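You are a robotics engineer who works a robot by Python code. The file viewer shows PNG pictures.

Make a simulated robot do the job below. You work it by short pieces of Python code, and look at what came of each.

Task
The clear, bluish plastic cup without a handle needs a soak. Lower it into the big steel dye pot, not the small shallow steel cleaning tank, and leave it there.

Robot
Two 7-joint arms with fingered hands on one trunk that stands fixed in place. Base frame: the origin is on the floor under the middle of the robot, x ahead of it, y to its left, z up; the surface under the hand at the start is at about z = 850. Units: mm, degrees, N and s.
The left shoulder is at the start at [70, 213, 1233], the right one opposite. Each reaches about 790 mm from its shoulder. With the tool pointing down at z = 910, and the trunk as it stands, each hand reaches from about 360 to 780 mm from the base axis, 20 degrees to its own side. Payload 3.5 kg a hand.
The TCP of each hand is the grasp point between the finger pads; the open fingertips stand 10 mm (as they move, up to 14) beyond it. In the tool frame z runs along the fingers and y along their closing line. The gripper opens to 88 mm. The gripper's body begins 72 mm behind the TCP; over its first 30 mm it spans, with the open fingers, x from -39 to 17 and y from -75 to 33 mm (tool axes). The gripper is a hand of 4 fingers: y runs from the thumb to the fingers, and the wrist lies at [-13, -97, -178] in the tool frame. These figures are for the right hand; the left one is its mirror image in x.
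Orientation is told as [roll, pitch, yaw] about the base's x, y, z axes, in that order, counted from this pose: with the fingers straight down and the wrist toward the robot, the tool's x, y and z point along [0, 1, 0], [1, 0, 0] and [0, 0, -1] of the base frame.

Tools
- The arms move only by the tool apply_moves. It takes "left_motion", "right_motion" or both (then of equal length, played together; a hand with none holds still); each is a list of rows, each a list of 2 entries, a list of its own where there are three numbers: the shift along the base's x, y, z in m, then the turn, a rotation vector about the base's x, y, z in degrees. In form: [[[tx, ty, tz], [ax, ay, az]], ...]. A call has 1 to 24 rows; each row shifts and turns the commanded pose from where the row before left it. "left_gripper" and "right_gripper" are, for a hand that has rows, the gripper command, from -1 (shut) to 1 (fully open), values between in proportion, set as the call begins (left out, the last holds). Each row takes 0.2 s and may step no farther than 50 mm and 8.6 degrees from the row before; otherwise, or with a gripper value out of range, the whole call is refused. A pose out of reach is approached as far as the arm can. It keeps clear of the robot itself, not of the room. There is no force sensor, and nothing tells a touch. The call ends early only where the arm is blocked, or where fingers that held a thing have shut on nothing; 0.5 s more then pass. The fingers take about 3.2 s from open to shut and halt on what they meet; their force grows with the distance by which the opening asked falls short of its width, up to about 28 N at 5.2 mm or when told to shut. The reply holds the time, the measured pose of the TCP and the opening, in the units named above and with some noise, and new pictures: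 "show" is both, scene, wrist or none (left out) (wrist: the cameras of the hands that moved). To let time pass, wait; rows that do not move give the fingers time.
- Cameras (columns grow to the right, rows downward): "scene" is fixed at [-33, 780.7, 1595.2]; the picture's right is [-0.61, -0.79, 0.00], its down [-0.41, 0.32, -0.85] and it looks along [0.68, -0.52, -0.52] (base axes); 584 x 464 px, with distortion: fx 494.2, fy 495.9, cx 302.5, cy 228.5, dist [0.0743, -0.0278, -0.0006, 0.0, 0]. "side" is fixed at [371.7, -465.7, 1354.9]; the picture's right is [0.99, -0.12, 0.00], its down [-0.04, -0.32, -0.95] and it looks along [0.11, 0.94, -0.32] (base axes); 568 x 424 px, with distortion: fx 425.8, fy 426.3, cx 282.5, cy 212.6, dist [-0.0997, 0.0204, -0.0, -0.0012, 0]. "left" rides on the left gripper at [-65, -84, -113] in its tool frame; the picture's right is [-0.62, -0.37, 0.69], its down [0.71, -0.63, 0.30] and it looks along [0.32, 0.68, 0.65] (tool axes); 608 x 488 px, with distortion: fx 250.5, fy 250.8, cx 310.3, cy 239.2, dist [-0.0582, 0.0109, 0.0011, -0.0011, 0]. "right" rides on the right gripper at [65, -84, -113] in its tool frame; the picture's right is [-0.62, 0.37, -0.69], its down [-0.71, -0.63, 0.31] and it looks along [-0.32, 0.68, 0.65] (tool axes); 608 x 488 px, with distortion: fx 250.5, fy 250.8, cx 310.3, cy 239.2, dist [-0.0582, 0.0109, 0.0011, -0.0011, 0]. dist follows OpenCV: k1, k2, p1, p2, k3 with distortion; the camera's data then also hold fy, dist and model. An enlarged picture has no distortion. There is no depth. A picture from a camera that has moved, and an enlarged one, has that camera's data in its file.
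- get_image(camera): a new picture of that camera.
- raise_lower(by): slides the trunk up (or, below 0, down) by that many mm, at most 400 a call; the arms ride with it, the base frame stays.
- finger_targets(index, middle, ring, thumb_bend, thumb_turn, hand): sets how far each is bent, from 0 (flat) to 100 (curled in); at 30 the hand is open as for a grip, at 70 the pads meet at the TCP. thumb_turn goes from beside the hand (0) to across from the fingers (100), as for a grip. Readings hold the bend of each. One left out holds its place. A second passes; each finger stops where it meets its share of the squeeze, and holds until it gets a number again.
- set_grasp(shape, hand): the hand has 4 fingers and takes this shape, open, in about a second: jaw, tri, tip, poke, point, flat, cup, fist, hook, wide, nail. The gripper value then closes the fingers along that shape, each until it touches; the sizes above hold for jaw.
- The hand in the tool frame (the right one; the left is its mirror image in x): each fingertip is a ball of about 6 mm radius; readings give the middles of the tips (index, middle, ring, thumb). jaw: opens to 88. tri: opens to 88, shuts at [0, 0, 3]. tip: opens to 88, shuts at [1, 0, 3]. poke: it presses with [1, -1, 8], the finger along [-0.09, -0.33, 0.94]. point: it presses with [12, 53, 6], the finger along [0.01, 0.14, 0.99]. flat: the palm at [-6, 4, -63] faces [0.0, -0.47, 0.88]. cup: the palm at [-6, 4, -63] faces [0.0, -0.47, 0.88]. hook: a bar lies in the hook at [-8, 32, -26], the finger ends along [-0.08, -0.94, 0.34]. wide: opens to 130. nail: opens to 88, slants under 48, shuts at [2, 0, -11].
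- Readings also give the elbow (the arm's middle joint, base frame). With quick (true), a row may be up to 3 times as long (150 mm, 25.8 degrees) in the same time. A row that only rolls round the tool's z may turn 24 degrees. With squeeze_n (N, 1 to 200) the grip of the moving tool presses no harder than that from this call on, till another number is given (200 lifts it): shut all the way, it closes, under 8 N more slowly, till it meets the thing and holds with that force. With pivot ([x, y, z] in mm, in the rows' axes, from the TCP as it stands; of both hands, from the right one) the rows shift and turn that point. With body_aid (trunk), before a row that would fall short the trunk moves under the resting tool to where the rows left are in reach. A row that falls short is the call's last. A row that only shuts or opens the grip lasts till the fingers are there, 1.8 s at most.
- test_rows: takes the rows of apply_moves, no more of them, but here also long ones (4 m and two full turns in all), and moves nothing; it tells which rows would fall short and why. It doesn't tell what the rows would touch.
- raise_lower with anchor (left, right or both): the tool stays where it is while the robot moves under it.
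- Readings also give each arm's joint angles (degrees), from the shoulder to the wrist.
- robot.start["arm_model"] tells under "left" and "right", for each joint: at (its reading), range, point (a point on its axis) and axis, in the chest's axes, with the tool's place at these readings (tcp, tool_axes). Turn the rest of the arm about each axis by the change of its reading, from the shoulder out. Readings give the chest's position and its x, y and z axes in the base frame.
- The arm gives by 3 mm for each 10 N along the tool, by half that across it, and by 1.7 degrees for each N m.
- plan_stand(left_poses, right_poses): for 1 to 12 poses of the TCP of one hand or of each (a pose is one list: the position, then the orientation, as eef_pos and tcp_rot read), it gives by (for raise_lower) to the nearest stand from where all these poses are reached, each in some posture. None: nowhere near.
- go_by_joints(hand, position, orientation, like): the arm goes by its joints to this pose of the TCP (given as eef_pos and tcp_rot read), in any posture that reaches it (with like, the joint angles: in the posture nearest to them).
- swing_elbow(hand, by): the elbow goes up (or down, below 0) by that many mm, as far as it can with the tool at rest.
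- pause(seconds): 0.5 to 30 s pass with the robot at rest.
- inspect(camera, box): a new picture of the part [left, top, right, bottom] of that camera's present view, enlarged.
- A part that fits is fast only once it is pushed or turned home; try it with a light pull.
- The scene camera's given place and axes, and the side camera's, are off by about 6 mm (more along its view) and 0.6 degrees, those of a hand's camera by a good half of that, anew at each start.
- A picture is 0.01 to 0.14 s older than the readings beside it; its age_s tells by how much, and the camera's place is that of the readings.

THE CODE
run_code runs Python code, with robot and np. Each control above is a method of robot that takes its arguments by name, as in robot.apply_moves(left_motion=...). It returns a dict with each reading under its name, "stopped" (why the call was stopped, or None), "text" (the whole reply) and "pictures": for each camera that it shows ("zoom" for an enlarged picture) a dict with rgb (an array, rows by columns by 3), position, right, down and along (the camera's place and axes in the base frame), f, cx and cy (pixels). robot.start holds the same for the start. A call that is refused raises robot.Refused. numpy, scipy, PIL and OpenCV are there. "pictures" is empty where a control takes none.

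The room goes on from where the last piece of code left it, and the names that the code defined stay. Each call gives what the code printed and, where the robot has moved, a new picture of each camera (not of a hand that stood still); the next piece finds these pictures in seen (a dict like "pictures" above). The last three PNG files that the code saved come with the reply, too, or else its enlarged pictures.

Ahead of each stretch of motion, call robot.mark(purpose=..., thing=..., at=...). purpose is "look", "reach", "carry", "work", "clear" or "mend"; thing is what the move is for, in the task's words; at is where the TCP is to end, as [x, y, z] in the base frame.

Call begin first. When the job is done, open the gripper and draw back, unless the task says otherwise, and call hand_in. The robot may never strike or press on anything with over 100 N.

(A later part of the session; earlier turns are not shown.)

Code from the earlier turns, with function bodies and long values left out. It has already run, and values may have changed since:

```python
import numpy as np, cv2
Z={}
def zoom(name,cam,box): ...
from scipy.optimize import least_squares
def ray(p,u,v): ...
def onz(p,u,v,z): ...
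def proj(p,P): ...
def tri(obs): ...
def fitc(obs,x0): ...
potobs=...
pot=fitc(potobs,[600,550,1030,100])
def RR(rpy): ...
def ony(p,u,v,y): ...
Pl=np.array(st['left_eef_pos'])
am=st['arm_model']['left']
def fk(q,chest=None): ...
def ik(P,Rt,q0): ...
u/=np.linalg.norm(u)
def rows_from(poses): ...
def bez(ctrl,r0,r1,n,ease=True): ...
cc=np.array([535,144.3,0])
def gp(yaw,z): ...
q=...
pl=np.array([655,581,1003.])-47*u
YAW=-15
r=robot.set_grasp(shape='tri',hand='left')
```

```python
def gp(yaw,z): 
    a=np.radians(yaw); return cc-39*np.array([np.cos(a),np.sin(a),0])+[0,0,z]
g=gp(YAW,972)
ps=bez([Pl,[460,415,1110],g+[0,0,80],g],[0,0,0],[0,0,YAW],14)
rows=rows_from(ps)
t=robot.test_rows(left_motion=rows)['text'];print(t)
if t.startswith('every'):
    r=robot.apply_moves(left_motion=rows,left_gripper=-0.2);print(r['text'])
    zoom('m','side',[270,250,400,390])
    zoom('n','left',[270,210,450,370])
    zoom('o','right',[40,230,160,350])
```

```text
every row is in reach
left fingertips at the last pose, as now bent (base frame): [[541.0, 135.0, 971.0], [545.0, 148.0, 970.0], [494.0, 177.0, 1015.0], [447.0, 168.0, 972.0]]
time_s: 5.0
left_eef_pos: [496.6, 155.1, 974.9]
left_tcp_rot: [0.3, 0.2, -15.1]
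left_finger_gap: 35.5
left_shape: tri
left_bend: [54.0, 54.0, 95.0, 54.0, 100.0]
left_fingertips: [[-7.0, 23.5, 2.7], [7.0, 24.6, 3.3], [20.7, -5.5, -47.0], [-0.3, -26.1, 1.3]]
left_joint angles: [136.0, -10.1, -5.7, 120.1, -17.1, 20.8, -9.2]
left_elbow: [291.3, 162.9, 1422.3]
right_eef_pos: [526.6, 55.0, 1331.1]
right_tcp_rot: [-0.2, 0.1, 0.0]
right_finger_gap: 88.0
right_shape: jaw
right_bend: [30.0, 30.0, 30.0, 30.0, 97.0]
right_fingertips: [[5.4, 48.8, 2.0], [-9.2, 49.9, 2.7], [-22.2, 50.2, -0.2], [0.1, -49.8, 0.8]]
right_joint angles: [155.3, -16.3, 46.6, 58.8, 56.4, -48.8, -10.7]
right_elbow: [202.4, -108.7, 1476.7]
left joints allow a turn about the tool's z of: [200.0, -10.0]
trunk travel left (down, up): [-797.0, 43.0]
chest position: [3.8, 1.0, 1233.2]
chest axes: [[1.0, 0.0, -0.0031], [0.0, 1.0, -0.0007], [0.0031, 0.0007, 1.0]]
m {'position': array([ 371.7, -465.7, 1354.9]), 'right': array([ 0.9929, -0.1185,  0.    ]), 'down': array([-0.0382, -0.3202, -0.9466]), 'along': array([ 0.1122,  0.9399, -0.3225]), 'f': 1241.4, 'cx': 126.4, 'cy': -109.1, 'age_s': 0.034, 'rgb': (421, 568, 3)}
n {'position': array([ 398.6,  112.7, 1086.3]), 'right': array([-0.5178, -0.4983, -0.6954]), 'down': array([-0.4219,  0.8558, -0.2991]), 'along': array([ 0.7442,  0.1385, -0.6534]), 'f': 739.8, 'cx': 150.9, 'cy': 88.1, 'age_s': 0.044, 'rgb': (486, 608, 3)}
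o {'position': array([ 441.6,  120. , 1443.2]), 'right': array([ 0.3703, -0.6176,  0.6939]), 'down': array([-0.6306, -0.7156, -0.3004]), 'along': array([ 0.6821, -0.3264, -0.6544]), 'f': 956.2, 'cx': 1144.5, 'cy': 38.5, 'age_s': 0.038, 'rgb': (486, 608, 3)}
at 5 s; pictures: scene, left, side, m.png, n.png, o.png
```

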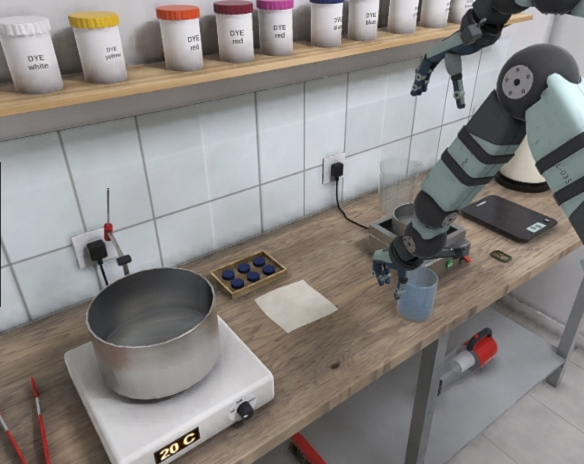

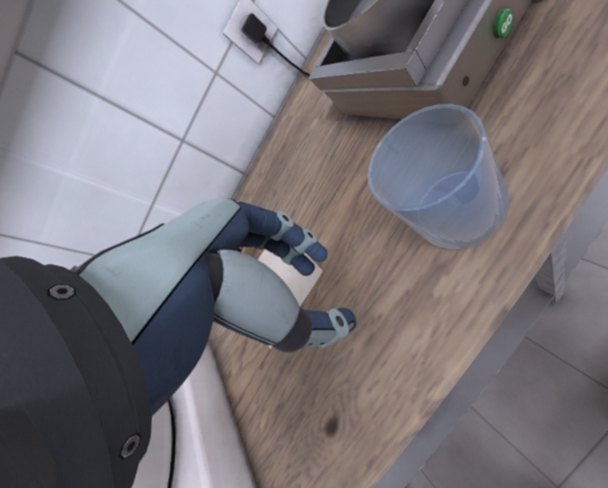

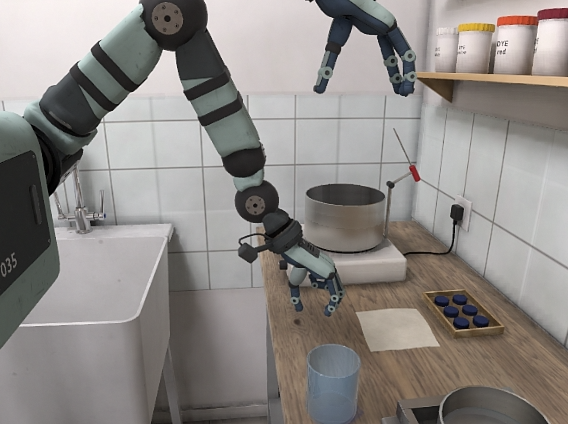

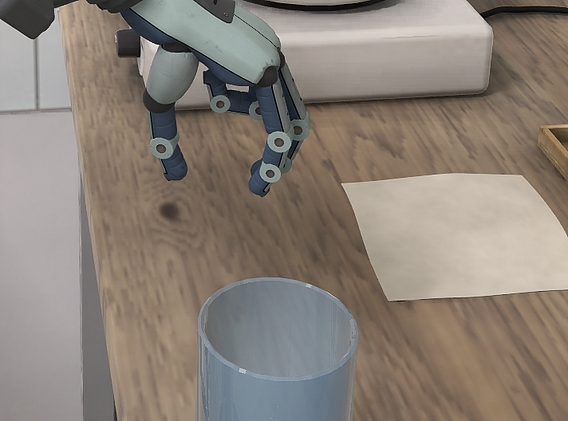

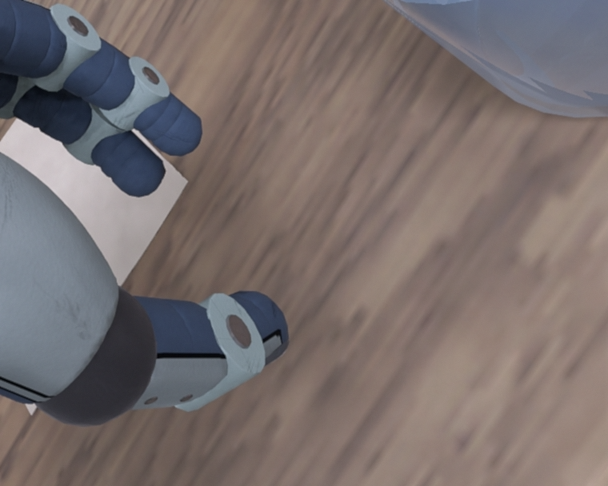

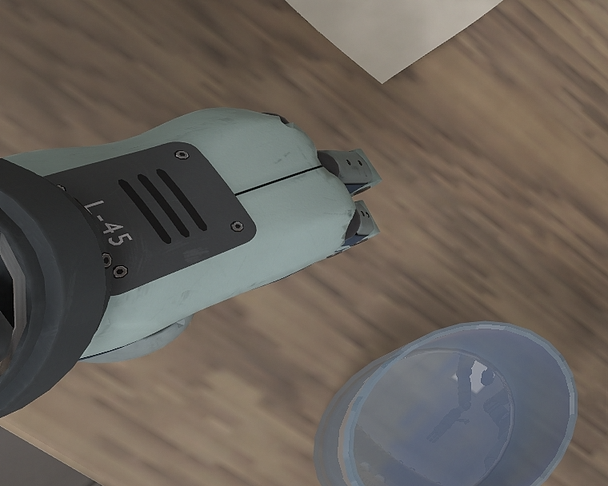

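```python
zoom('p','side',[285,330,385,424])
zoom('q','left',[350,90,530,260])
zoom('r','right',[85,290,185,390])
```

```text
p {'position': array([ 371.7, -465.7, 1354.9]), 'right': array([ 0.9929, -0.1185,  0.    ]), 'down': array([-0.0382, -0.3202, -0.9466]), 'along': array([ 0.1122,  0.9399, -0.3225]), 'f': 1799.6, 'cx': 54.6, 'cy': -499.6, 'age_s': 0.034, 'rgb': (421, 568, 3)}
q {'position': array([ 398.6,  112.7, 1086.3]), 'right': array([-0.5178, -0.4983, -0.6954]), 'down': array([-0.4219,  0.8558, -0.2991]), 'along': array([ 0.7442,  0.1385, -0.6534]), 'f': 675.6, 'cx': -65.5, 'cy': 428.5, 'age_s': 0.044, 'rgb': (486, 608, 3)}
r {'position': array([ 441.6,  120. , 1443.2]), 'right': array([ 0.3703, -0.6176,  0.6939]), 'down': array([-0.6306, -0.7156, -0.3004]), 'along': array([ 0.6821, -0.3264, -0.6544]), 'f': 1134.6, 'cx': 1130.3, 'cy': -233.0, 'age_s': 0.038, 'rgb': (486, 608, 3)}
at 5 s; pictures: p.png, q.png, r.png
```

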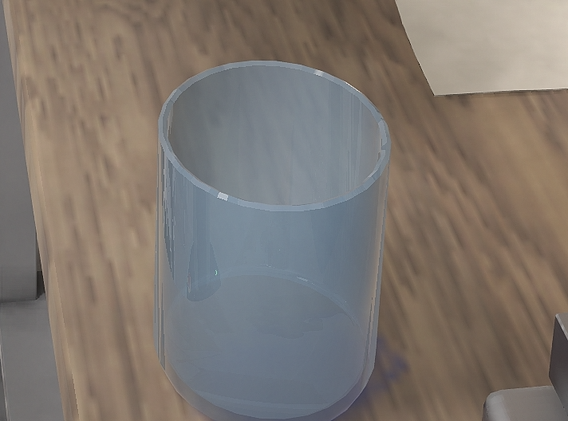

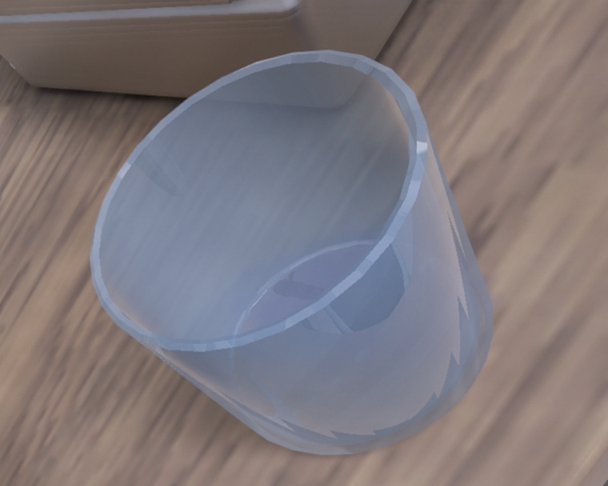

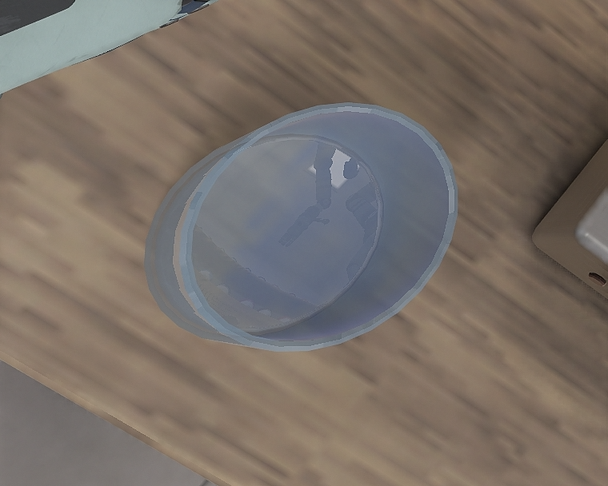

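```python
cupobs2={'p':[(159,125),(172,94),(205,70),(260,60),(320,70),(365,97),(390,145),(376,182),(340,203),(290,211),(222,200),(177,168)],
'q':[(90,260),(102,200),(135,148),(190,97),(255,62),(320,50),(380,62),(415,95),(428,148),(413,205),(372,265),(320,310),(260,339),(195,352),(140,340),(103,305)],
'r':[(345,103),(400,113),(440,146),(457,200),(440,264),(400,312),(350,341),(290,352),(235,340),(194,302),(181,245),(196,188),(235,145),(290,114)]}
cup2=fitc(cupobs2,[520,70,940,40])
cc=np.array([cup2[0],cup2[1],0])
cur=(np.array(r['left_eef_pos']),r['left_tcp_rot'])
for yaw in [-15,-25]:
    g2=gp(yaw,965)
    ps=[cur,(g2,[0,0,yaw]),(gp(yaw,925),[0,0,yaw]),(gp(yaw,985),[0,0,yaw])]
    ps+=bez([gp(yaw,985),g2+[0,20,120],[560,400,1150],pl+[0,0,147]],[0,0,yaw],[0,0,32],12,False)[1:]
    ps+=[(pl,[0,0,32]),(pl+[0,0,100],[0,0,32]),(pl+[-90,-60,180],[0,0,32])]
    print(yaw,g2,robot.test_rows(left_motion=rows_from(ps))['text'].split('\n')[0])
```

```text
fit [509.9  49.6 940.7  40.5] rms 0.98
   p [510.8  49.1  40.5] 0.31
   q [510.7  50.   40.7] 0.15
   r [508.1  49.6  40.4] 0.32
-15 [472.18757703  59.64858091 965.        ] every row is in reach
-25 [474.51268056  66.03675036 965.        ] every row is in reach
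at 5 s; pictures: scene, side
```

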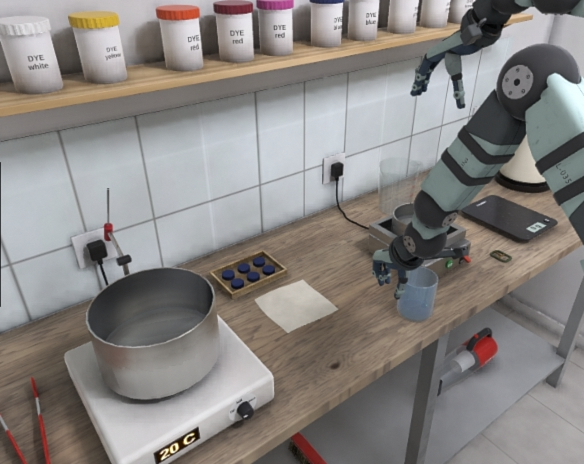

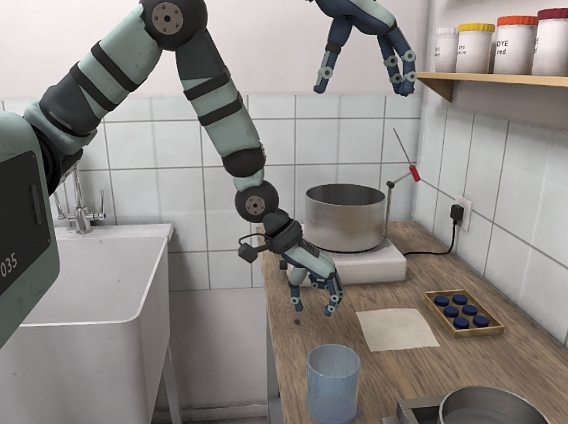

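```python
cc=np.array([510.3,49.8,0]);Y2=-22
robot.mark(purpose='reach',thing='clear bluish plastic cup',at=gp(Y2,926).round(1).tolist())
g2=gp(Y2,960)
ps=bez([g,g2+[0,0,17],g2],[0,0,YAW],[0,0,Y2],5)
rows=rows_from(ps)
t=robot.test_rows(left_motion=rows)['text'];print(t)
if t.startswith('every'):
    r=robot.apply_moves(left_motion=rows);print(g2);print(r['text'])
    zoom('m','side',[260,290,390,424])
    zoom('n','left',[260,190,440,360])
```

```text
every row is in reach
left fingertips at the last pose, as now bent (base frame): [[491.0, 50.0, 958.0], [497.0, 62.0, 958.0], [474.0, 86.0, 1008.0], [449.0, 74.0, 959.0]]
[474.13982967  64.40965714 960.        ]
time_s: 6.3
left_eef_pos: [472.3, 63.3, 960.8]
left_tcp_rot: [-0.1, 0.1, -21.8]
left_finger_gap: 35.5
left_shape: tri
left_bend: [54.0, 54.0, 95.0, 54.0, 100.0]
left_fingertips: [[-7.0, 23.5, 2.7], [7.0, 24.6, 3.3], [20.7, -5.5, -47.0], [-0.3, -26.1, 1.3]]
left_joint angles: [135.1, -9.7, 14.6, 120.5, 0.1, 23.0, -5.9]
left_elbow: [294.3, 156.5, 1417.3]
right_eef_pos: [527.7, 54.9, 1329.9]
right_tcp_rot: [-0.2, 0.1, 0.0]
right_finger_gap: 88.0
right_shape: jaw
right_bend: [30.0, 30.0, 30.0, 30.0, 97.0]
right_fingertips: [[5.4, 48.8, 2.0], [-9.2, 49.9, 2.7], [-22.2, 50.2, -0.2], [0.1, -49.8, 0.8]]
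right_joint angles: [155.3, -16.4, 46.5, 58.7, 56.4, -48.9, -10.7]
right_elbow: [202.4, -108.7, 1476.7]
left joints allow a turn about the tool's z of: [200.0, -10.0]
trunk travel left (down, up): [-797.0, 43.0]
chest position: [4.0, 0.6, 1233.1]
chest axes: [[1.0, 0.0, -0.0033], [0.0, 1.0, -0.0004], [0.0033, 0.0004, 1.0]]
m {'position': array([ 371.7, -465.7, 1354.9]), 'right': array([ 0.9929, -0.1185,  0.    ]), 'down': array([-0.0382, -0.3202, -0.9466]), 'along': array([ 0.1122,  0.9399, -0.3225]), 'f': 1277.3, 'cx': 151.6, 'cy': -232.9, 'age_s': 0.043, 'rgb': (421, 568, 3)}
n {'position': array([ 371.2,   34.2, 1073.5]), 'right': array([-0.5754, -0.437 , -0.6913]), 'down': array([-0.3202,  0.8982, -0.3012]), 'along': array([ 0.7526,  0.0481, -0.6567]), 'f': 699.5, 'cx': 188.5, 'cy': 140.0, 'age_s': 0.053, 'rgb': (486, 608, 3)}
at 6 s; pictures: scene, left, side, m.png, n.png
```

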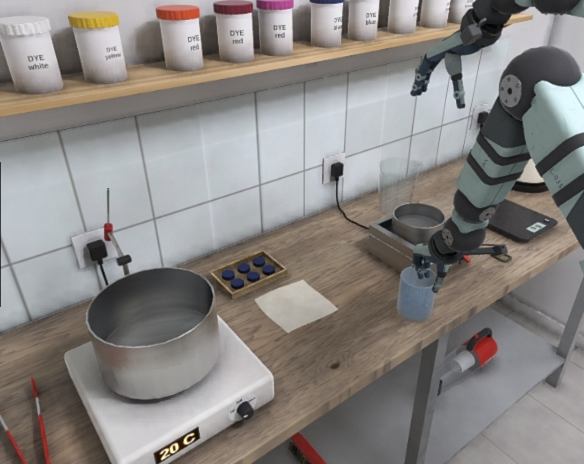

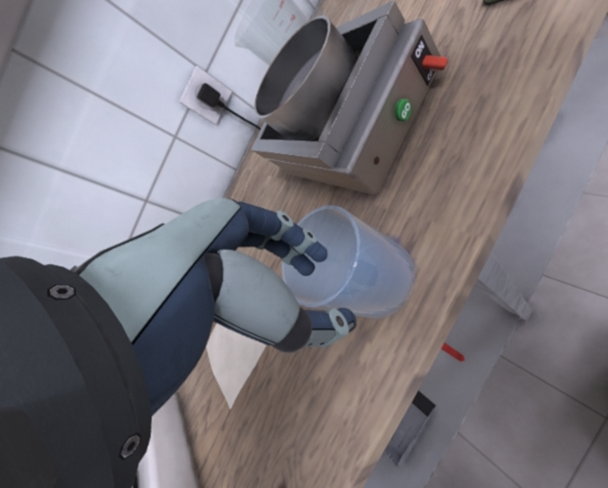

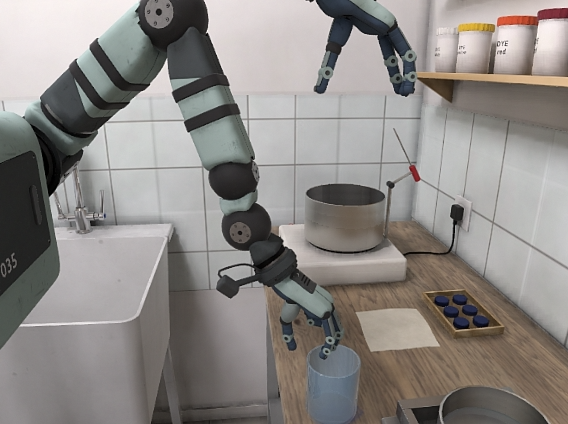

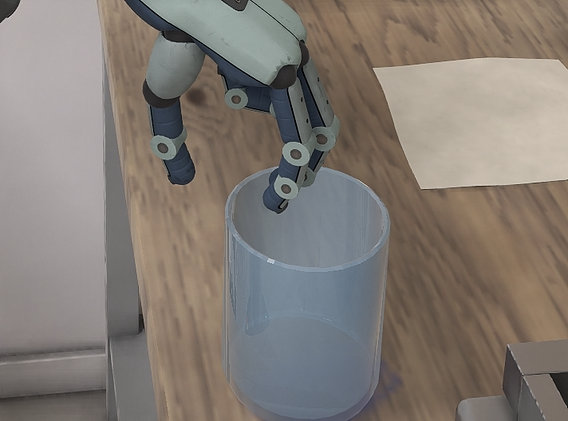

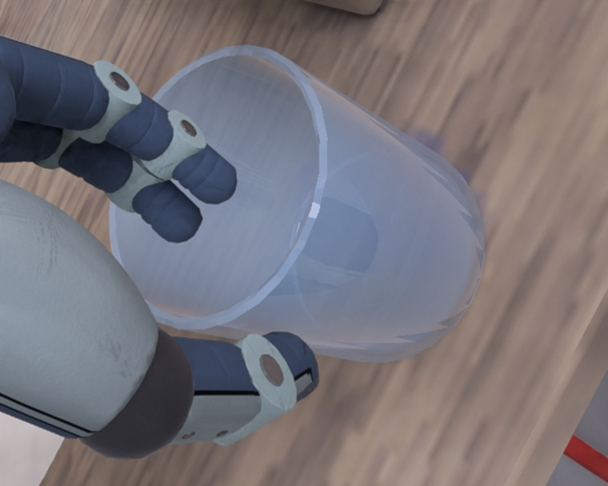

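```python
o3={'n':[(155,95),(190,62),(245,45),(285,56),(315,90),(328,150),(320,210),(295,265),(255,305),(195,330),(160,322),(115,260),(109,215)],
'm':[(225,210),(245,178),(300,166),(350,176),(390,222),(370,256),(315,272),(270,264),(238,242)],'q':cupobs2['q']}
c3=fitc(o3,[510,50,940,40])
P=np.array(r['left_eef_pos']);Rt=RR(r['left_tcp_rot'])
print('cup rim centre in tool',Rt.T@(c3[:3]-P))
tips=P+np.array(r['left_fingertips'])@Rt.T
print(proj(Z['n'],tips).round(),proj(Z['m'],tips).round())
print(tips.round(1))
print('index',tri([(Z['n'],215,182),(Z['m'],275,201)]),'thumb',tri([(Z['n'],286,365),(Z['m'],182,172)]))
```

```text
fit [510.9  50.3 940.   40.5] rms 0.73
   n [510.8  51.5  40.3] 0.2
   m [510.5  49.7  40.4] 0.46
   q [511.2  49.7  40.8] 0.15
cup rim centre in tool [ 2.34414785 40.72271471 20.75234861]
[[207. 176.]
 [172. 214.]
 [-17. 320.]
 [281. 371.]] [[270. 190.]
 [277. 174.]
 [226.  63.]
 [175. 163.]]
[[ 491.5   48.1  958.1]
 [ 497.7   60.7  957.4]
 [ 475.    84.6 1007.8]
 [ 448.    72.7  959.5]]
index (array([494.5,  48.8, 951.2]), [0.6, 0.6]) thumb (array([451.5,  73.2, 953.5]), [0.1, 0.1])
at 6 s; pictures: none, as the robot has not moved
```

```python
g3=g2+np.array([1.0,1.3,-34])
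rows=rows_from([(g2,[0,0,Y2]),(g2+[1,1.3,-13],[0,0,Y2]),(g2+[1,1.3,-27],[0,0,Y2]),(g3,[0,0,Y2])])
r=robot.apply_moves(left_motion=rows);print(r['stopped'],r['left_eef_pos'])
if r['stopped'] is None:
    r=robot.apply_moves(left_motion=[[[0,0,0],[0,0,0]]],left_gripper=-1,squeeze_n=20);print(r['text'])
zoom('m','side',[260,290,390,424])
zoom('n','left',[240,160,440,360])
```

```text
None [473.3, 65.6, 927.7]
time_s: 9.1
left_eef_pos: [473.3, 65.7, 927.4]
left_tcp_rot: [-0.1, 0.1, -21.8]
left_finger_gap: 1.2
left_shape: tri
left_bend: [71.0, 71.0, 96.0, 68.0, 100.0]
left_fingertips: [[-8.5, 2.7, 2.8], [8.2, 3.2, 2.2], [21.0, -5.9, -47.7], [0.4, -9.1, 2.5]]
left_joint angles: [128.5, -10.3, 13.0, 117.9, -0.3, 27.0, -7.0]
left_elbow: [312.0, 154.9, 1393.4]
right_eef_pos: [525.2, 54.3, 1330.6]
right_tcp_rot: [-0.2, 0.1, 0.0]
right_finger_gap: 88.0
right_shape: jaw
right_bend: [30.0, 30.0, 30.0, 30.0, 97.0]
right_fingertips: [[5.4, 48.8, 2.0], [-9.2, 49.9, 2.7], [-22.2, 50.2, -0.2], [0.1, -49.8, 0.8]]
right_joint angles: [155.3, -16.4, 46.5, 58.7, 56.4, -48.9, -10.7]
right_elbow: [202.4, -108.7, 1476.7]
left joints allow a turn about the tool's z of: [210.0, -20.0]
trunk travel left (down, up): [-797.0, 43.0]
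chest position: [3.8, 0.8, 1233.0]
chest axes: [[1.0, 0.0, -0.0031], [0.0, 1.0, -0.0005], [0.0031, 0.0005, 1.0]]
m {'position': array([ 371.7, -465.7, 1354.9]), 'right': array([ 0.9929, -0.1185,  0.    ]), 'down': array([-0.0382, -0.3202, -0.9466]), 'along': array([ 0.1122,  0.9399, -0.3225]), 'f': 1277.3, 'cx': 151.6, 'cy': -232.9, 'age_s': 0.025, 'rgb': (421, 568, 3)}
n {'position': array([ 369.7,   36.3, 1040.5]), 'right': array([-0.5752, -0.438 , -0.6909]), 'down': array([-0.3202,  0.8977, -0.3026]), 'along': array([ 0.7528,  0.0472, -0.6566]), 'f': 594.0, 'cx': 230.1, 'cy': 192.2, 'age_s': 0.036, 'rgb': (486, 608, 3)}
at 9 s; pictures: scene, left, side, m.png, n.png
```

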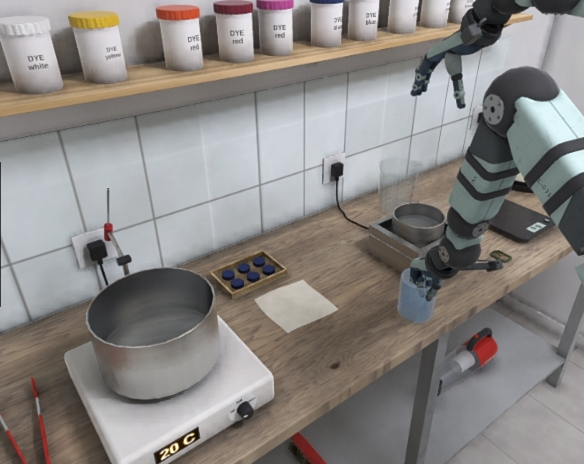

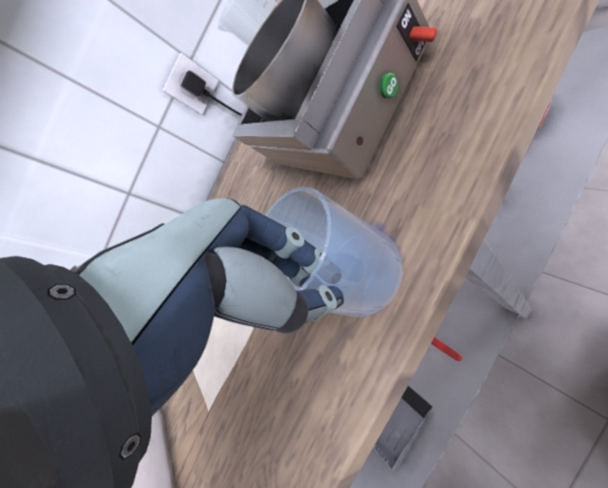

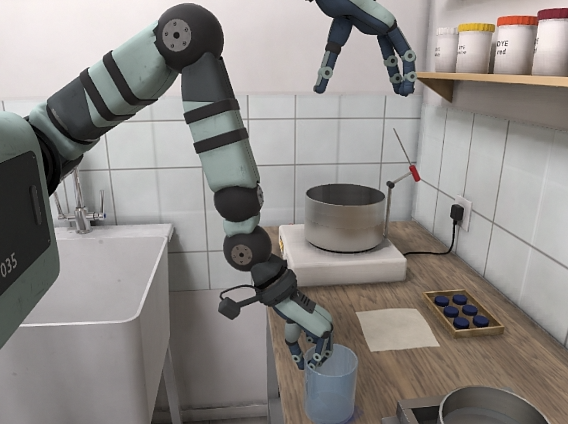

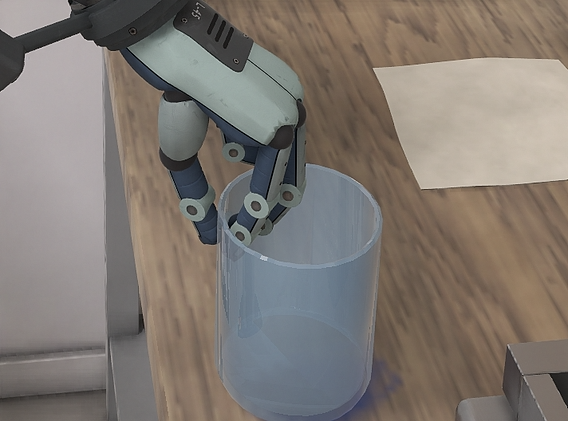

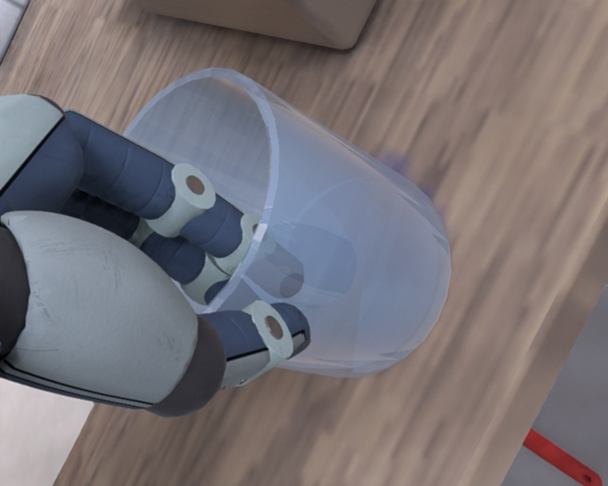

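```python
Z['n0']=Z['n'];Pg=np.array(r['left_eef_pos']);Rg=RR(r['left_tcp_rot'])
robot.mark(purpose='carry',thing='clear bluish plastic cup',at=pl.round(1).tolist())
g4=g3+[0,0,45]
rows=rows_from([(g3+[0,0,z],[0,0,Y2]) for z in [0,6,17,31,45]])
r=robot.apply_moves(left_motion=rows);print(r['text'])
zoom('m','side',[260,280,390,424])
zoom('n','left',[240,160,440,360])
```

```text
time_s: 10.4
left_eef_pos: [472.4, 64.8, 971.7]
left_tcp_rot: [-0.1, 0.1, -21.8]
left_finger_gap: 0.0
left_shape: tri
left_bend: [71.0, 71.0, 100.0, 67.0, 100.0]
left_fingertips: [[-7.1, 2.7, 3.2], [8.2, 3.2, 2.2], [20.9, -4.4, -55.3], [-0.5, -7.8, 2.7]]
left_joint angles: [137.1, -9.1, 14.7, 121.0, -0.1, 21.4, -6.1]
left_elbow: [285.6, 159.0, 1426.5]
right_eef_pos: [525.1, 54.3, 1330.8]
right_tcp_rot: [-0.2, 0.1, 0.0]
right_finger_gap: 88.0
right_shape: jaw
right_bend: [30.0, 30.0, 30.0, 30.0, 97.0]
right_fingertips: [[5.4, 48.8, 2.0], [-9.2, 49.9, 2.7], [-22.2, 50.2, -0.2], [0.1, -49.8, 0.8]]
right_joint angles: [155.3, -16.4, 46.5, 58.7, 56.4, -48.9, -10.7]
right_elbow: [202.4, -108.7, 1476.7]
left joints allow a turn about the tool's z of: [200.0, -10.0]
trunk travel left (down, up): [-797.0, 43.0]
chest position: [3.6, 0.8, 1233.0]
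chest axes: [[1.0, 0.0, -0.0029], [0.0, 1.0, -0.0006], [0.0029, 0.0006, 1.0]]
m {'position': array([ 371.7, -465.7, 1354.9]), 'right': array([ 0.9929, -0.1185,  0.    ]), 'down': array([-0.0382, -0.3202, -0.9466]), 'along': array([ 0.1122,  0.9399, -0.3225]), 'f': 1191.4, 'cx': 160.4, 'cy': -188.9, 'age_s': 0.025, 'rgb': (421, 568, 3)}
n {'position': array([ 371. ,   35. , 1084.3]), 'right': array([-0.575 , -0.4369, -0.6917]), 'down': array([-0.3191,  0.8983, -0.3021]), 'along': array([ 0.7534,  0.047 , -0.6559]), 'f': 594.0, 'cx': 230.1, 'cy': 192.2, 'age_s': 0.035, 'rgb': (486, 608, 3)}
at 10 s; pictures: scene, left, side, m.png, n.png
```

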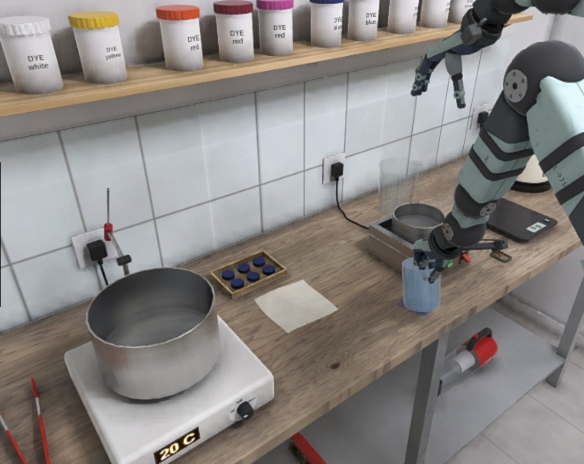

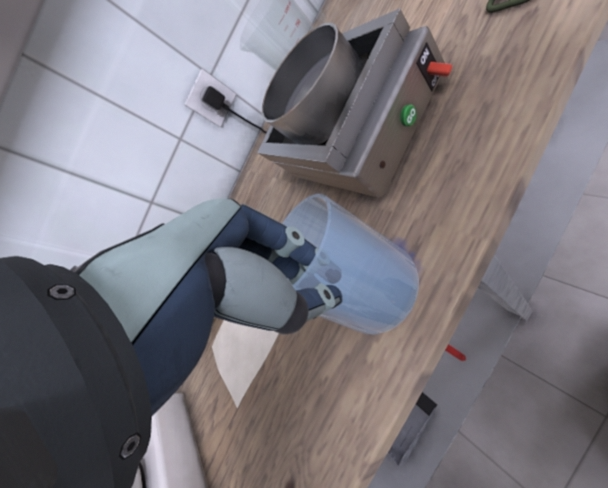

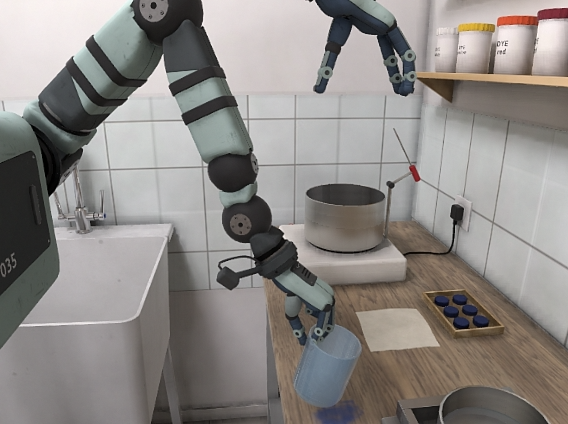

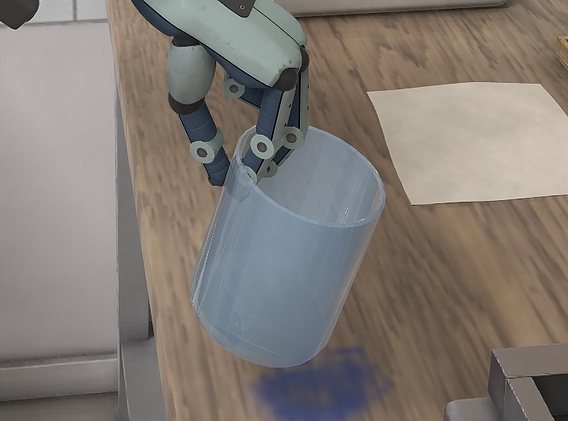

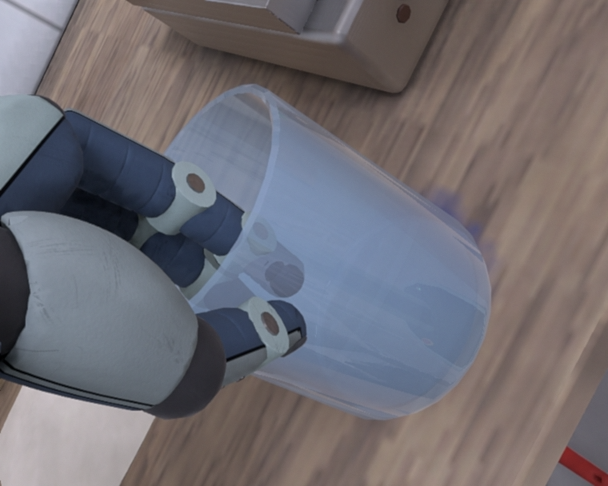

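```python
def fitcup(rims,bases,x0,Rr=40.4,H=89,Rb=39.8):
    def ax(x):
        a=np.array([x[3],x[4],1.]);return a/np.linalg.norm(a)
    def circ(c,a,R):
        e1=np.cross(a,[0,1,0]);e1/=np.linalg.norm(e1);e2=np.cross(a,e1);t=np.linspace(0,2*np.pi,361)
        return c+R*(np.cos(t)[:,None]*e1+np.sin(t)[:,None]*e2)
    def res(x):
        out=[];a=ax(x)
        for obs,c,R in ((rims,x[:3],Rr),(bases,x[:3]-H*a,Rb)):
            C=circ(c,a,R)
            for k,pts in obs.items():
                uv=proj(Z[k],C);sc=((c-Z[k]['position'])@Z[k]['along'])/Z[k]['f']
                A=uv[:-1];D=uv[1:]-A
                for p in pts:
                    t=np.clip(((p-A)*D).sum(1)/(D*D).sum(1),0,1);d=np.linalg.norm(A+t[:,None]*D-p,axis=1);i=d.argmin()
                    out.append(d[i]*sc*np.sign(D[i,0]*(p[1]-A[i,1])-D[i,1]*(p[0]-A[i,0])))
        return out
    s=least_squares(res,x0,x_scale=[1,1,1,.01,.01]);a=ax(s.x)
    print('rim c',s.x[:3].round(1),'axis',a.round(3),'tilt',np.degrees(np.arccos(a[2])).round(1),'base c',(s.x[:3]-H*a).round(1),'lowest',circ(s.x[:3]-H*a,a,Rb)[:,2].min().round(1),'rms',np.sqrt(np.mean(s.fun**2)).round(2))
    return s.x[:3],a
c,a=fitcup({'m':[(236,148),(247,130),(320,129),(355,149),(378,175),(385,198),(373,221),(340,228),(300,218),(270,200)],'n':[(168,148),(200,110),(245,85),(270,93),(280,125),(272,180),(250,230),(215,277)]},
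{'m':[(195,315),(215,343),(250,362),(285,367),(312,358)],'n':[(490,290),(482,345),(450,388),(405,415),(365,418)]},[505,50,972,.28,-.1])
P=np.array(r['left_eef_pos']);Rt=RR(r['left_tcp_rot'])
print('tool',(Rt.T@(c-P)).round(1),(Rt.T@a).round(3))
Z['n1']=Z['n']
zoom('n','left',[240,160,440,360])
print(robot.get_image(camera='side')['text'])
```

```text
rim c [511.9  50.6 973.9] axis [ 0.279 -0.053  0.959] tilt 16.5 base c [487.1  55.3 888.6] lowest 877.3 rms 1.48
tool [ 1.5 41.9 -2.3] [ 0.053  0.277 -0.959]
n {'position': array([ 371. ,   35. , 1084.3]), 'right': array([-0.575 , -0.4369, -0.6917]), 'down': array([-0.3191,  0.8983, -0.3021]), 'along': array([ 0.7534,  0.047 , -0.6559]), 'f': 594.0, 'cx': 230.1, 'cy': 192.2, 'age_s': 0.035, 'rgb': (486, 608, 3)}
taken
at 10 s; pictures: n.png
```

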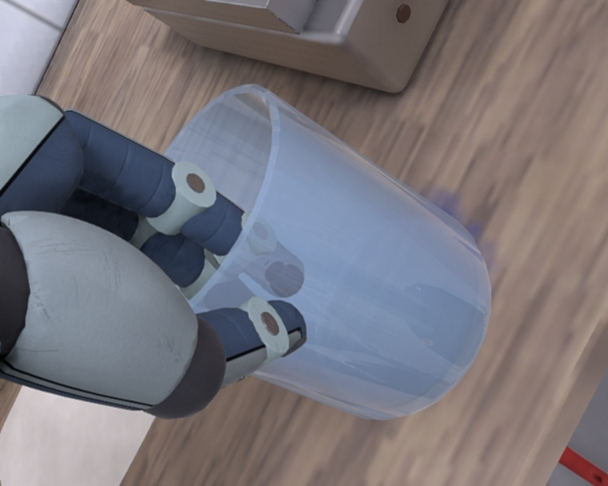

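```python
def bez2(ctrl,r0,r1,w):
    from math import comb
    C=np.array(ctrl,float);m=len(C)-1;T=np.linspace(0,1,400)
    B=sum(comb(m,i)*((1-T)**(m-i)*T**i)[:,None]*C[i] for i in range(m+1))
    L=np.r_[0,np.cumsum(np.linalg.norm(np.diff(B,axis=0),axis=1))]
    w=np.array(w,float);s=np.r_[0,np.cumsum(w)]/w.sum()
    return [(np.array([np.interp(x*L[-1],L,B[:,k]) for k in range(3)]),np.array(r0)+(np.array(r1)-np.array(r0))*x) for x in s]
g5=np.array([655,581,1172.])-40*u;r5=[0,-10,32]
ps=bez2([g4,g4+[0,15,130],[545,330,1195],g5],[0,0,Y2],r5,[.25,.5,.75]+[1]*14+[.75,.5,.25])
print(np.array([p for p,_ in ps]).round())
rows=rows_from(ps)
t=robot.test_rows(left_motion=rows_from(ps+[(g5-[0,0,168],[0,-14,32])]))['text'];print(t)
if t.startswith('every'):
    r=robot.apply_moves(left_motion=rows);print(r['text'])
    zoom('m','side',[270,100,420,260])
    zoom('n','left',[220,150,470,390])
    zoom('s','scene',[60,180,260,380])
```

```text
[[ 475.   66.  971.]
 [ 475.   67.  980.]
 [ 476.   72.  996.]
 [ 479.   83. 1020.]
 [ 484.  104. 1047.]
 [ 490.  129. 1071.]
 [ 498.  156. 1091.]
 [ 506.  186. 1108.]
 [ 515.  216. 1122.]
 [ 524.  247. 1135.]
 [ 533.  279. 1145.]
 [ 543.  312. 1154.]
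 [ 553.  344. 1161.]
 [ 563.  377. 1167.]
 [ 573.  410. 1171.]
 [ 584.  444. 1174.]
 [ 594.  477. 1175.]
 [ 605.  510. 1175.]
 [ 613.  535. 1174.]
 [ 618.  551. 1173.]
 [ 621.  560. 1172.]]
every row is in reach
left fingertips at the last pose, as now bent (base frame): [[625.0, 556.0, 1003.0], [617.0, 569.0, 1003.0], [593.0, 569.0, 1058.0], [612.0, 556.0, 1002.0]]
time_s: 15.5
left_eef_pos: [617.6, 558.2, 1174.0]
left_tcp_rot: [0.0, -10.1, 32.2]
left_finger_gap: 0.0
left_shape: tri
left_bend: [71.0, 71.0, 100.0, 67.0, 100.0]
left_fingertips: [[-9.3, 2.5, 1.8], [6.8, 3.4, 3.2], [20.9, -4.4, -55.3], [-0.5, -7.8, 2.7]]
left_joint angles: [140.3, 26.8, -18.5, 65.4, 6.0, -20.7, -7.0]
left_elbow: [257.4, 353.9, 1414.0]
right_eef_pos: [526.5, 54.8, 1330.0]
right_tcp_rot: [-0.2, 0.1, 0.0]
right_finger_gap: 88.0
right_shape: jaw
right_bend: [30.0, 30.0, 30.0, 30.0, 97.0]
right_fingertips: [[5.4, 48.8, 2.0], [-9.2, 49.9, 2.7], [-22.2, 50.2, -0.2], [0.1, -49.8, 0.8]]
right_joint angles: [155.4, -16.0, 46.7, 59.1, 56.4, -48.7, -10.7]
right_elbow: [204.2, -112.0, 1480.4]
left joints allow a turn about the tool's z of: [50.0, -60.0]
trunk travel left (down, up): [-797.0, 43.0]
chest position: [4.0, 2.9, 1233.0]
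chest axes: [[1.0, 0.0, -0.0034], [0.0, 1.0, -0.0022], [0.0034, 0.0022, 1.0]]
m {'position': array([ 371.7, -465.7, 1354.9]), 'right': array([ 0.9929, -0.1185,  0.    ]), 'down': array([-0.0382, -0.3202, -0.9466]), 'along': array([ 0.1122,  0.9399, -0.3225]), 'f': 1103.9, 'cx': 118.5, 'cy': 296.8, 'age_s': 0.023, 'rgb': (421, 568, 3)}
n {'position': array([ 566.8,  449.7, 1268.5]), 'right': array([ 0.1249, -0.6516, -0.7482]), 'down': array([-0.8612,  0.3033, -0.4079]), 'along': array([ 0.4927,  0.6953, -0.5232]), 'f': 489.3, 'cx': 231.3, 'cy': 180.0, 'age_s': 0.033, 'rgb': (486, 608, 3)}
s {'position': array([ -33. ,  780.7, 1595.2]), 'right': array([-0.6086, -0.7935,  0.    ]), 'down': array([-0.4145,  0.3179, -0.8527]), 'along': array([ 0.6766, -0.5189, -0.5224]), 'f': 1151.9, 'cx': 619.1, 'cy': 112.4, 'age_s': 0.041, 'rgb': (462, 584, 3)}
at 16 s; pictures: scene, left, side, m.png, n.png, s.png
```

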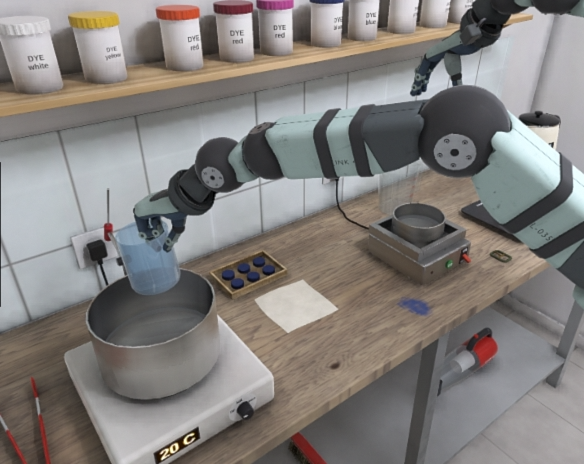

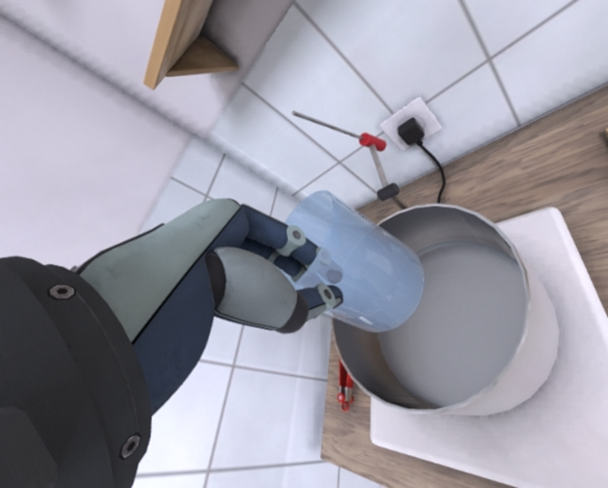

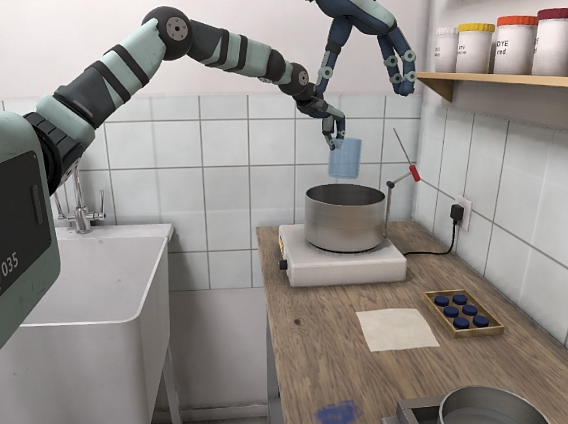

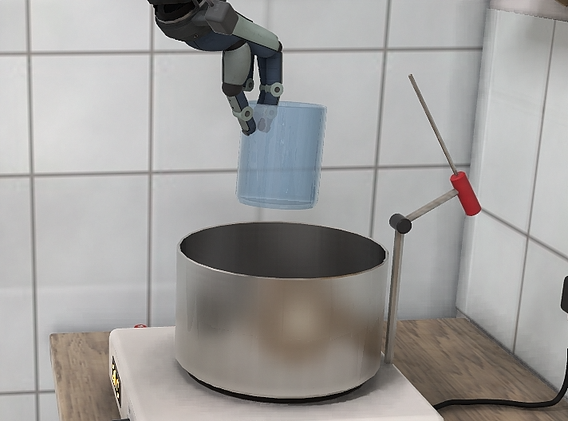

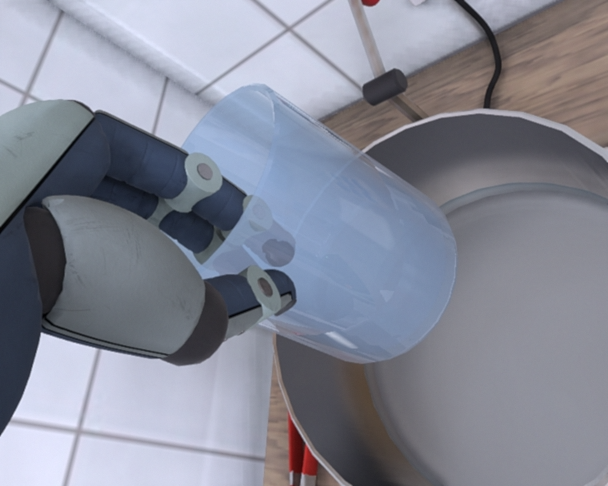

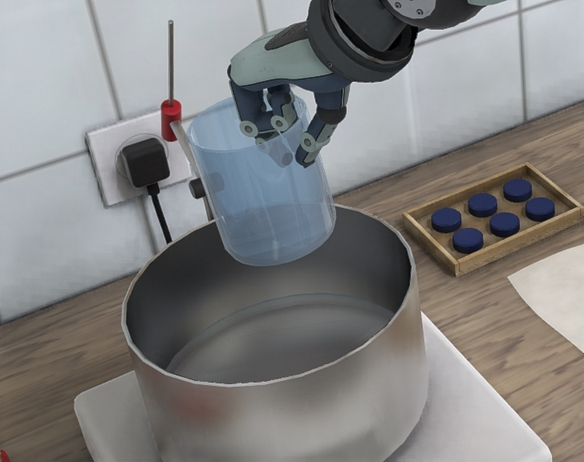

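```python
P=np.array(r['left_eef_pos']);Rt=RR(r['left_tcp_rot'])
c,a=fitcup({'m':[(327,107),(300,101),(283,101),(305,109)],'n':[(183,145),(210,110),(245,86),(268,88),(278,115),(272,160),(235,230),(208,265)],'s':[(188,135),(200,113),(228,98),(203,148),(230,151),(304,100)]},
{'m':[(238,199),(255,207),(285,210),(310,208)],'n':[(456,250),(450,300),(425,338),(390,359),(360,363)],'s':[(232,257),(260,266),(295,261),(325,243),(336,222)]},[655,580,1183,.08,.05])
print('tool',(Rt.T@(c-P)).round(1),(Rt.T@a).round(3))
zoom('t','left',[320,190,570,430])
zoom('v','side',[290,215,400,280])
zoom('w','left',[410,200,540,310])
```

```text
rim c [ 650.7  577.3 1182.9] axis [0.071 0.071 0.995] tilt 5.8 base c [ 644.4  570.9 1094.3] lowest 1090.4 rms 3.56
tool [-1.5 39.2 -2.1] [ 0.023  0.271 -0.962]
t {'position': array([ 566.8,  449.7, 1268.5]), 'right': array([ 0.1249, -0.6516, -0.7482]), 'down': array([-0.8612,  0.3033, -0.4079]), 'along': array([ 0.4927,  0.6953, -0.5232]), 'f': 473.3, 'cx': 29.6, 'cy': 99.3, 'age_s': 0.033, 'rgb': (486, 608, 3)}
v {'position': array([ 371.7, -465.7, 1354.9]), 'right': array([ 0.9929, -0.1185,  0.    ]), 'down': array([-0.0382, -0.3202, -0.9466]), 'along': array([ 0.1122,  0.9399, -0.3225]), 'f': 2172.1, 'cx': -38.5, 'cy': 30.7, 'age_s': 0.023, 'rgb': (421, 568, 3)}
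w {'position': array([ 566.8,  449.7, 1268.5]), 'right': array([ 0.1249, -0.6516, -0.7482]), 'down': array([-0.8612,  0.3033, -0.4079]), 'along': array([ 0.4927,  0.6953, -0.5232]), 'f': 1054.7, 'cx': -417.6, 'cy': 174.2, 'age_s': 0.033, 'rgb': (486, 608, 3)}
at 16 s; pictures: t.png, v.png, w.png
```

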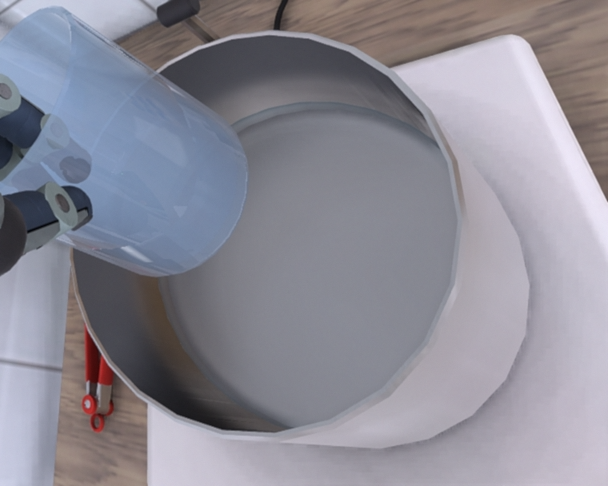

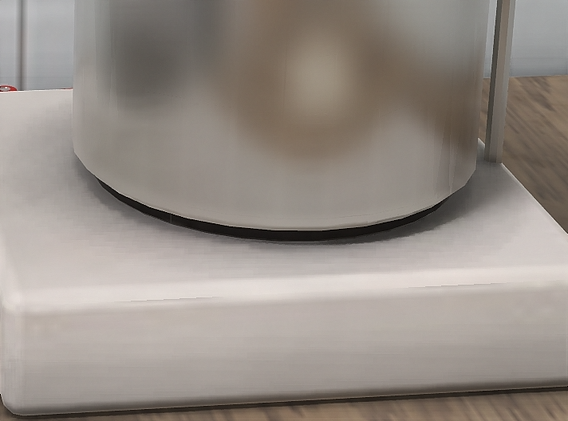

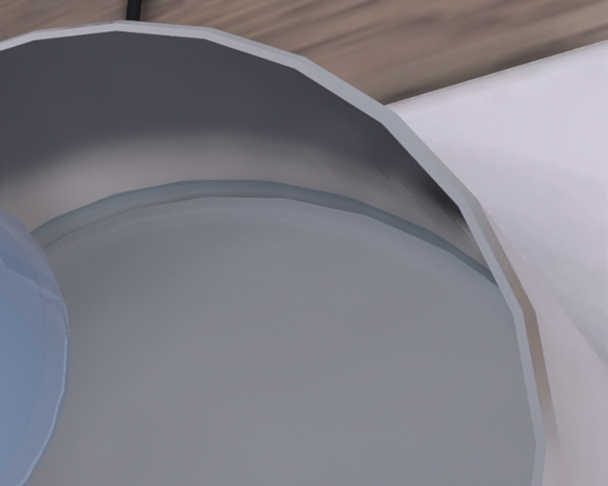

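```python
po={'t':[(165,64),(230,36),(275,30),(315,34),(355,47),(393,70),(430,110),(455,160),(466,215),(455,290),(425,355),(385,400),(330,426),(275,440),(222,437),(165,413),(115,372),(87,325),(73,275)],'h':potobs['h']}
pot2=fitc(po,pot)
po2=dict(potobs);po2['t']=po['t'];pot3=fitc(po2,pot)
for pp in (pot2,):
  for nm,k,pts,dr in [('base','t',[(520,240),(529,290),(522,340),(500,385),(470,415),(430,437),(385,448)],0),('base','h',[(360,230),(345,285),(310,335),(260,356),(220,352)],0),
    ('water','w',[(35,230),(110,195),(200,180),(280,183),(360,200),(430,232),(485,265)],3),('floor edge','w',[(50,243),(120,212),(205,196),(285,198),(360,214),(430,243),(490,281)],3),('floor in','w',[(130,232),(210,217),(285,219),(360,235),(430,265)],9)]:
    t=least_squares(lambda z:[np.hypot(*(onz(Z[k],u_,v,z[0])[:2]-pp[:2]))-pp[3]+dr for u_,v in pts],[930.]);print(nm,k,t.x.round(1),t.fun.round(1))
print('plate corner near',tri([(Z['h'],521,279),(Z['a'],474,352),(Z['b'],140,337)]))
print('plate corner far',tri([(Z['h'],315,73),(Z['t'],517,36)]))
print('paper corner (hand cams)',tri([(Z['f'],404,33),(Z['g'],49,354)]))
# cup base on bench from close hand picture
t=least_squares(lambda z:[np.hypot(*(onz(Z['q'],u_,v,z[0])[:2]-[510.7,50]))-40.4 for u_,v in [(493,330),(480,378),(440,418),(390,444),(335,454),(290,448)]],[850.]);print(t.x,t.fun.round(1))
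```

```text
fit [ 657.2  581.1 1039.8  104.6] rms 0.54
   t [657.2 581.3 104.5] 0.34
   h [657.1 580.4 104.4] 0.7
fit [ 655.7  581.6 1039.6  104.8] rms 3.58
   i [648.2 581.5 104.9] 0.8
   b [662.  583.7 104.7] 1.48
   h [657.4 580.5 104.4] 0.7
   t [657.3 581.4 104.6] 0.34
base t [925.2] [ 0.2 -0.1 -0.3 -0.   0.   0.2  0.7]
base h [926.2] [ 0.7 -0.1  1.4 -0.7  4.2]
water w [944.6] [-0.1  0.6 -0.1 -0.3 -0.1 -0.6 -0.3]
floor edge w [932.3] [ 0.6  0.4 -0.  -0.4 -0.6 -1.  -1.4]
floor in w [928.8] [-0.2 -0.1  0.   0.3  0.4]
plate corner near (array([488. , 442. , 905.5]), [12.2, 4.0, 9.4])
plate corner far (array([782.6, 444.3, 905.8]), [0.7, 0.7])
paper corner (hand cams) (array([615.5, 184.8, 848.7]), [0.2, 0.2])
[849.15007664] [-0.1  0.7 -0.  -0.2 -0.2 -0.1]
at 16 s; pictures: none, as the robot has not moved
```

```python
Z['n2']=Z['n']
g6=np.array([657,581,1004.])-31*u;r6=[0,-14,32]
robot.mark(purpose='carry',thing='clear bluish plastic cup',at=g6.round(1).tolist())
ps=bez2([g5,g6+[0,0,130],g6+[0,0,70],g6],r5,r6,[8,16,22,24,24,22,18,13,9,6,4,2])
rows=rows_from(ps)
t=robot.test_rows(left_motion=rows)['text'];print(t)
if t.startswith('every'):
    r=robot.apply_moves(left_motion=rows);print(g6);print(r['text'])
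    zoom('m','side',[270,130,420,280])
    zoom('n','left',[220,150,470,390])
    zoom('s','scene',[70,230,250,410])
```

```text
every row is in reach
left fingertips at the last pose, as now bent (base frame): [[635.0, 558.0, 1004.0], [628.0, 573.0, 1003.0], [603.0, 573.0, 1058.0], [622.0, 561.0, 1002.0]]
[ 630.76004273  564.49349696 1004.        ]
time_s: 18.4
left_eef_pos: [626.6, 564.3, 1004.8]
left_tcp_rot: [-0.3, -13.7, 32.3]
left_finger_gap: 0.0
left_shape: tri
left_bend: [69.0, 72.0, 100.0, 68.0, 99.0]
left_fingertips: [[-8.1, 4.5, 4.5], [6.6, -0.8, 0.9], [20.9, -4.4, -55.3], [-3.9, -7.0, 1.5]]
left_joint angles: [120.0, 32.3, -12.4, 66.8, 1.2, 2.8, -4.3]
left_elbow: [295.8, 378.2, 1331.5]
right_eef_pos: [526.3, 54.7, 1330.1]
right_tcp_rot: [-0.2, 0.1, 0.0]
right_finger_gap: 88.0
right_shape: jaw
right_bend: [30.0, 30.0, 30.0, 30.0, 97.0]
right_fingertips: [[5.4, 48.8, 2.0], [-9.2, 49.9, 2.7], [-22.2, 50.2, -0.2], [0.1, -49.8, 0.8]]
right_joint angles: [155.4, -16.0, 46.7, 59.1, 56.4, -48.7, -10.7]
right_elbow: [204.2, -112.0, 1480.4]
left joints allow a turn about the tool's z of: [50.0, -60.0]
trunk travel left (down, up): [-797.0, 43.0]
chest position: [3.9, 2.8, 1233.0]
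chest axes: [[1.0, 0.0, -0.0033], [0.0, 1.0, -0.0021], [0.0033, 0.0021, 1.0]]
m {'position': array([ 371.7, -465.7, 1354.9]), 'right': array([ 0.9929, -0.1185,  0.    ]), 'down': array([-0.0382, -0.3202, -0.9466]), 'along': array([ 0.1122,  0.9399, -0.3225]), 'f': 1179.9, 'cx': 107.8, 'cy': 232.0, 'age_s': 0.038, 'rgb': (421, 568, 3)}
n {'position': array([ 570.9,  451.1, 1094.6]), 'right': array([ 0.1691, -0.6278, -0.7599]), 'down': array([-0.8374,  0.3151, -0.4466]), 'along': array([ 0.5197,  0.7118, -0.4725]), 'f': 489.3, 'cx': 231.3, 'cy': 180.0, 'age_s': 0.048, 'rgb': (486, 608, 3)}
s {'position': array([ -33. ,  780.7, 1595.2]), 'right': array([-0.6086, -0.7935,  0.    ]), 'down': array([-0.4145,  0.3179, -0.8527]), 'along': array([ 0.6766, -0.5189, -0.5224]), 'f': 1285.0, 'cx': 657.5, 'cy': -3.9, 'age_s': 0.023, 'rgb': (462, 584, 3)}
at 18 s; pictures: scene, left, side, m.png, n.png, s.png
```

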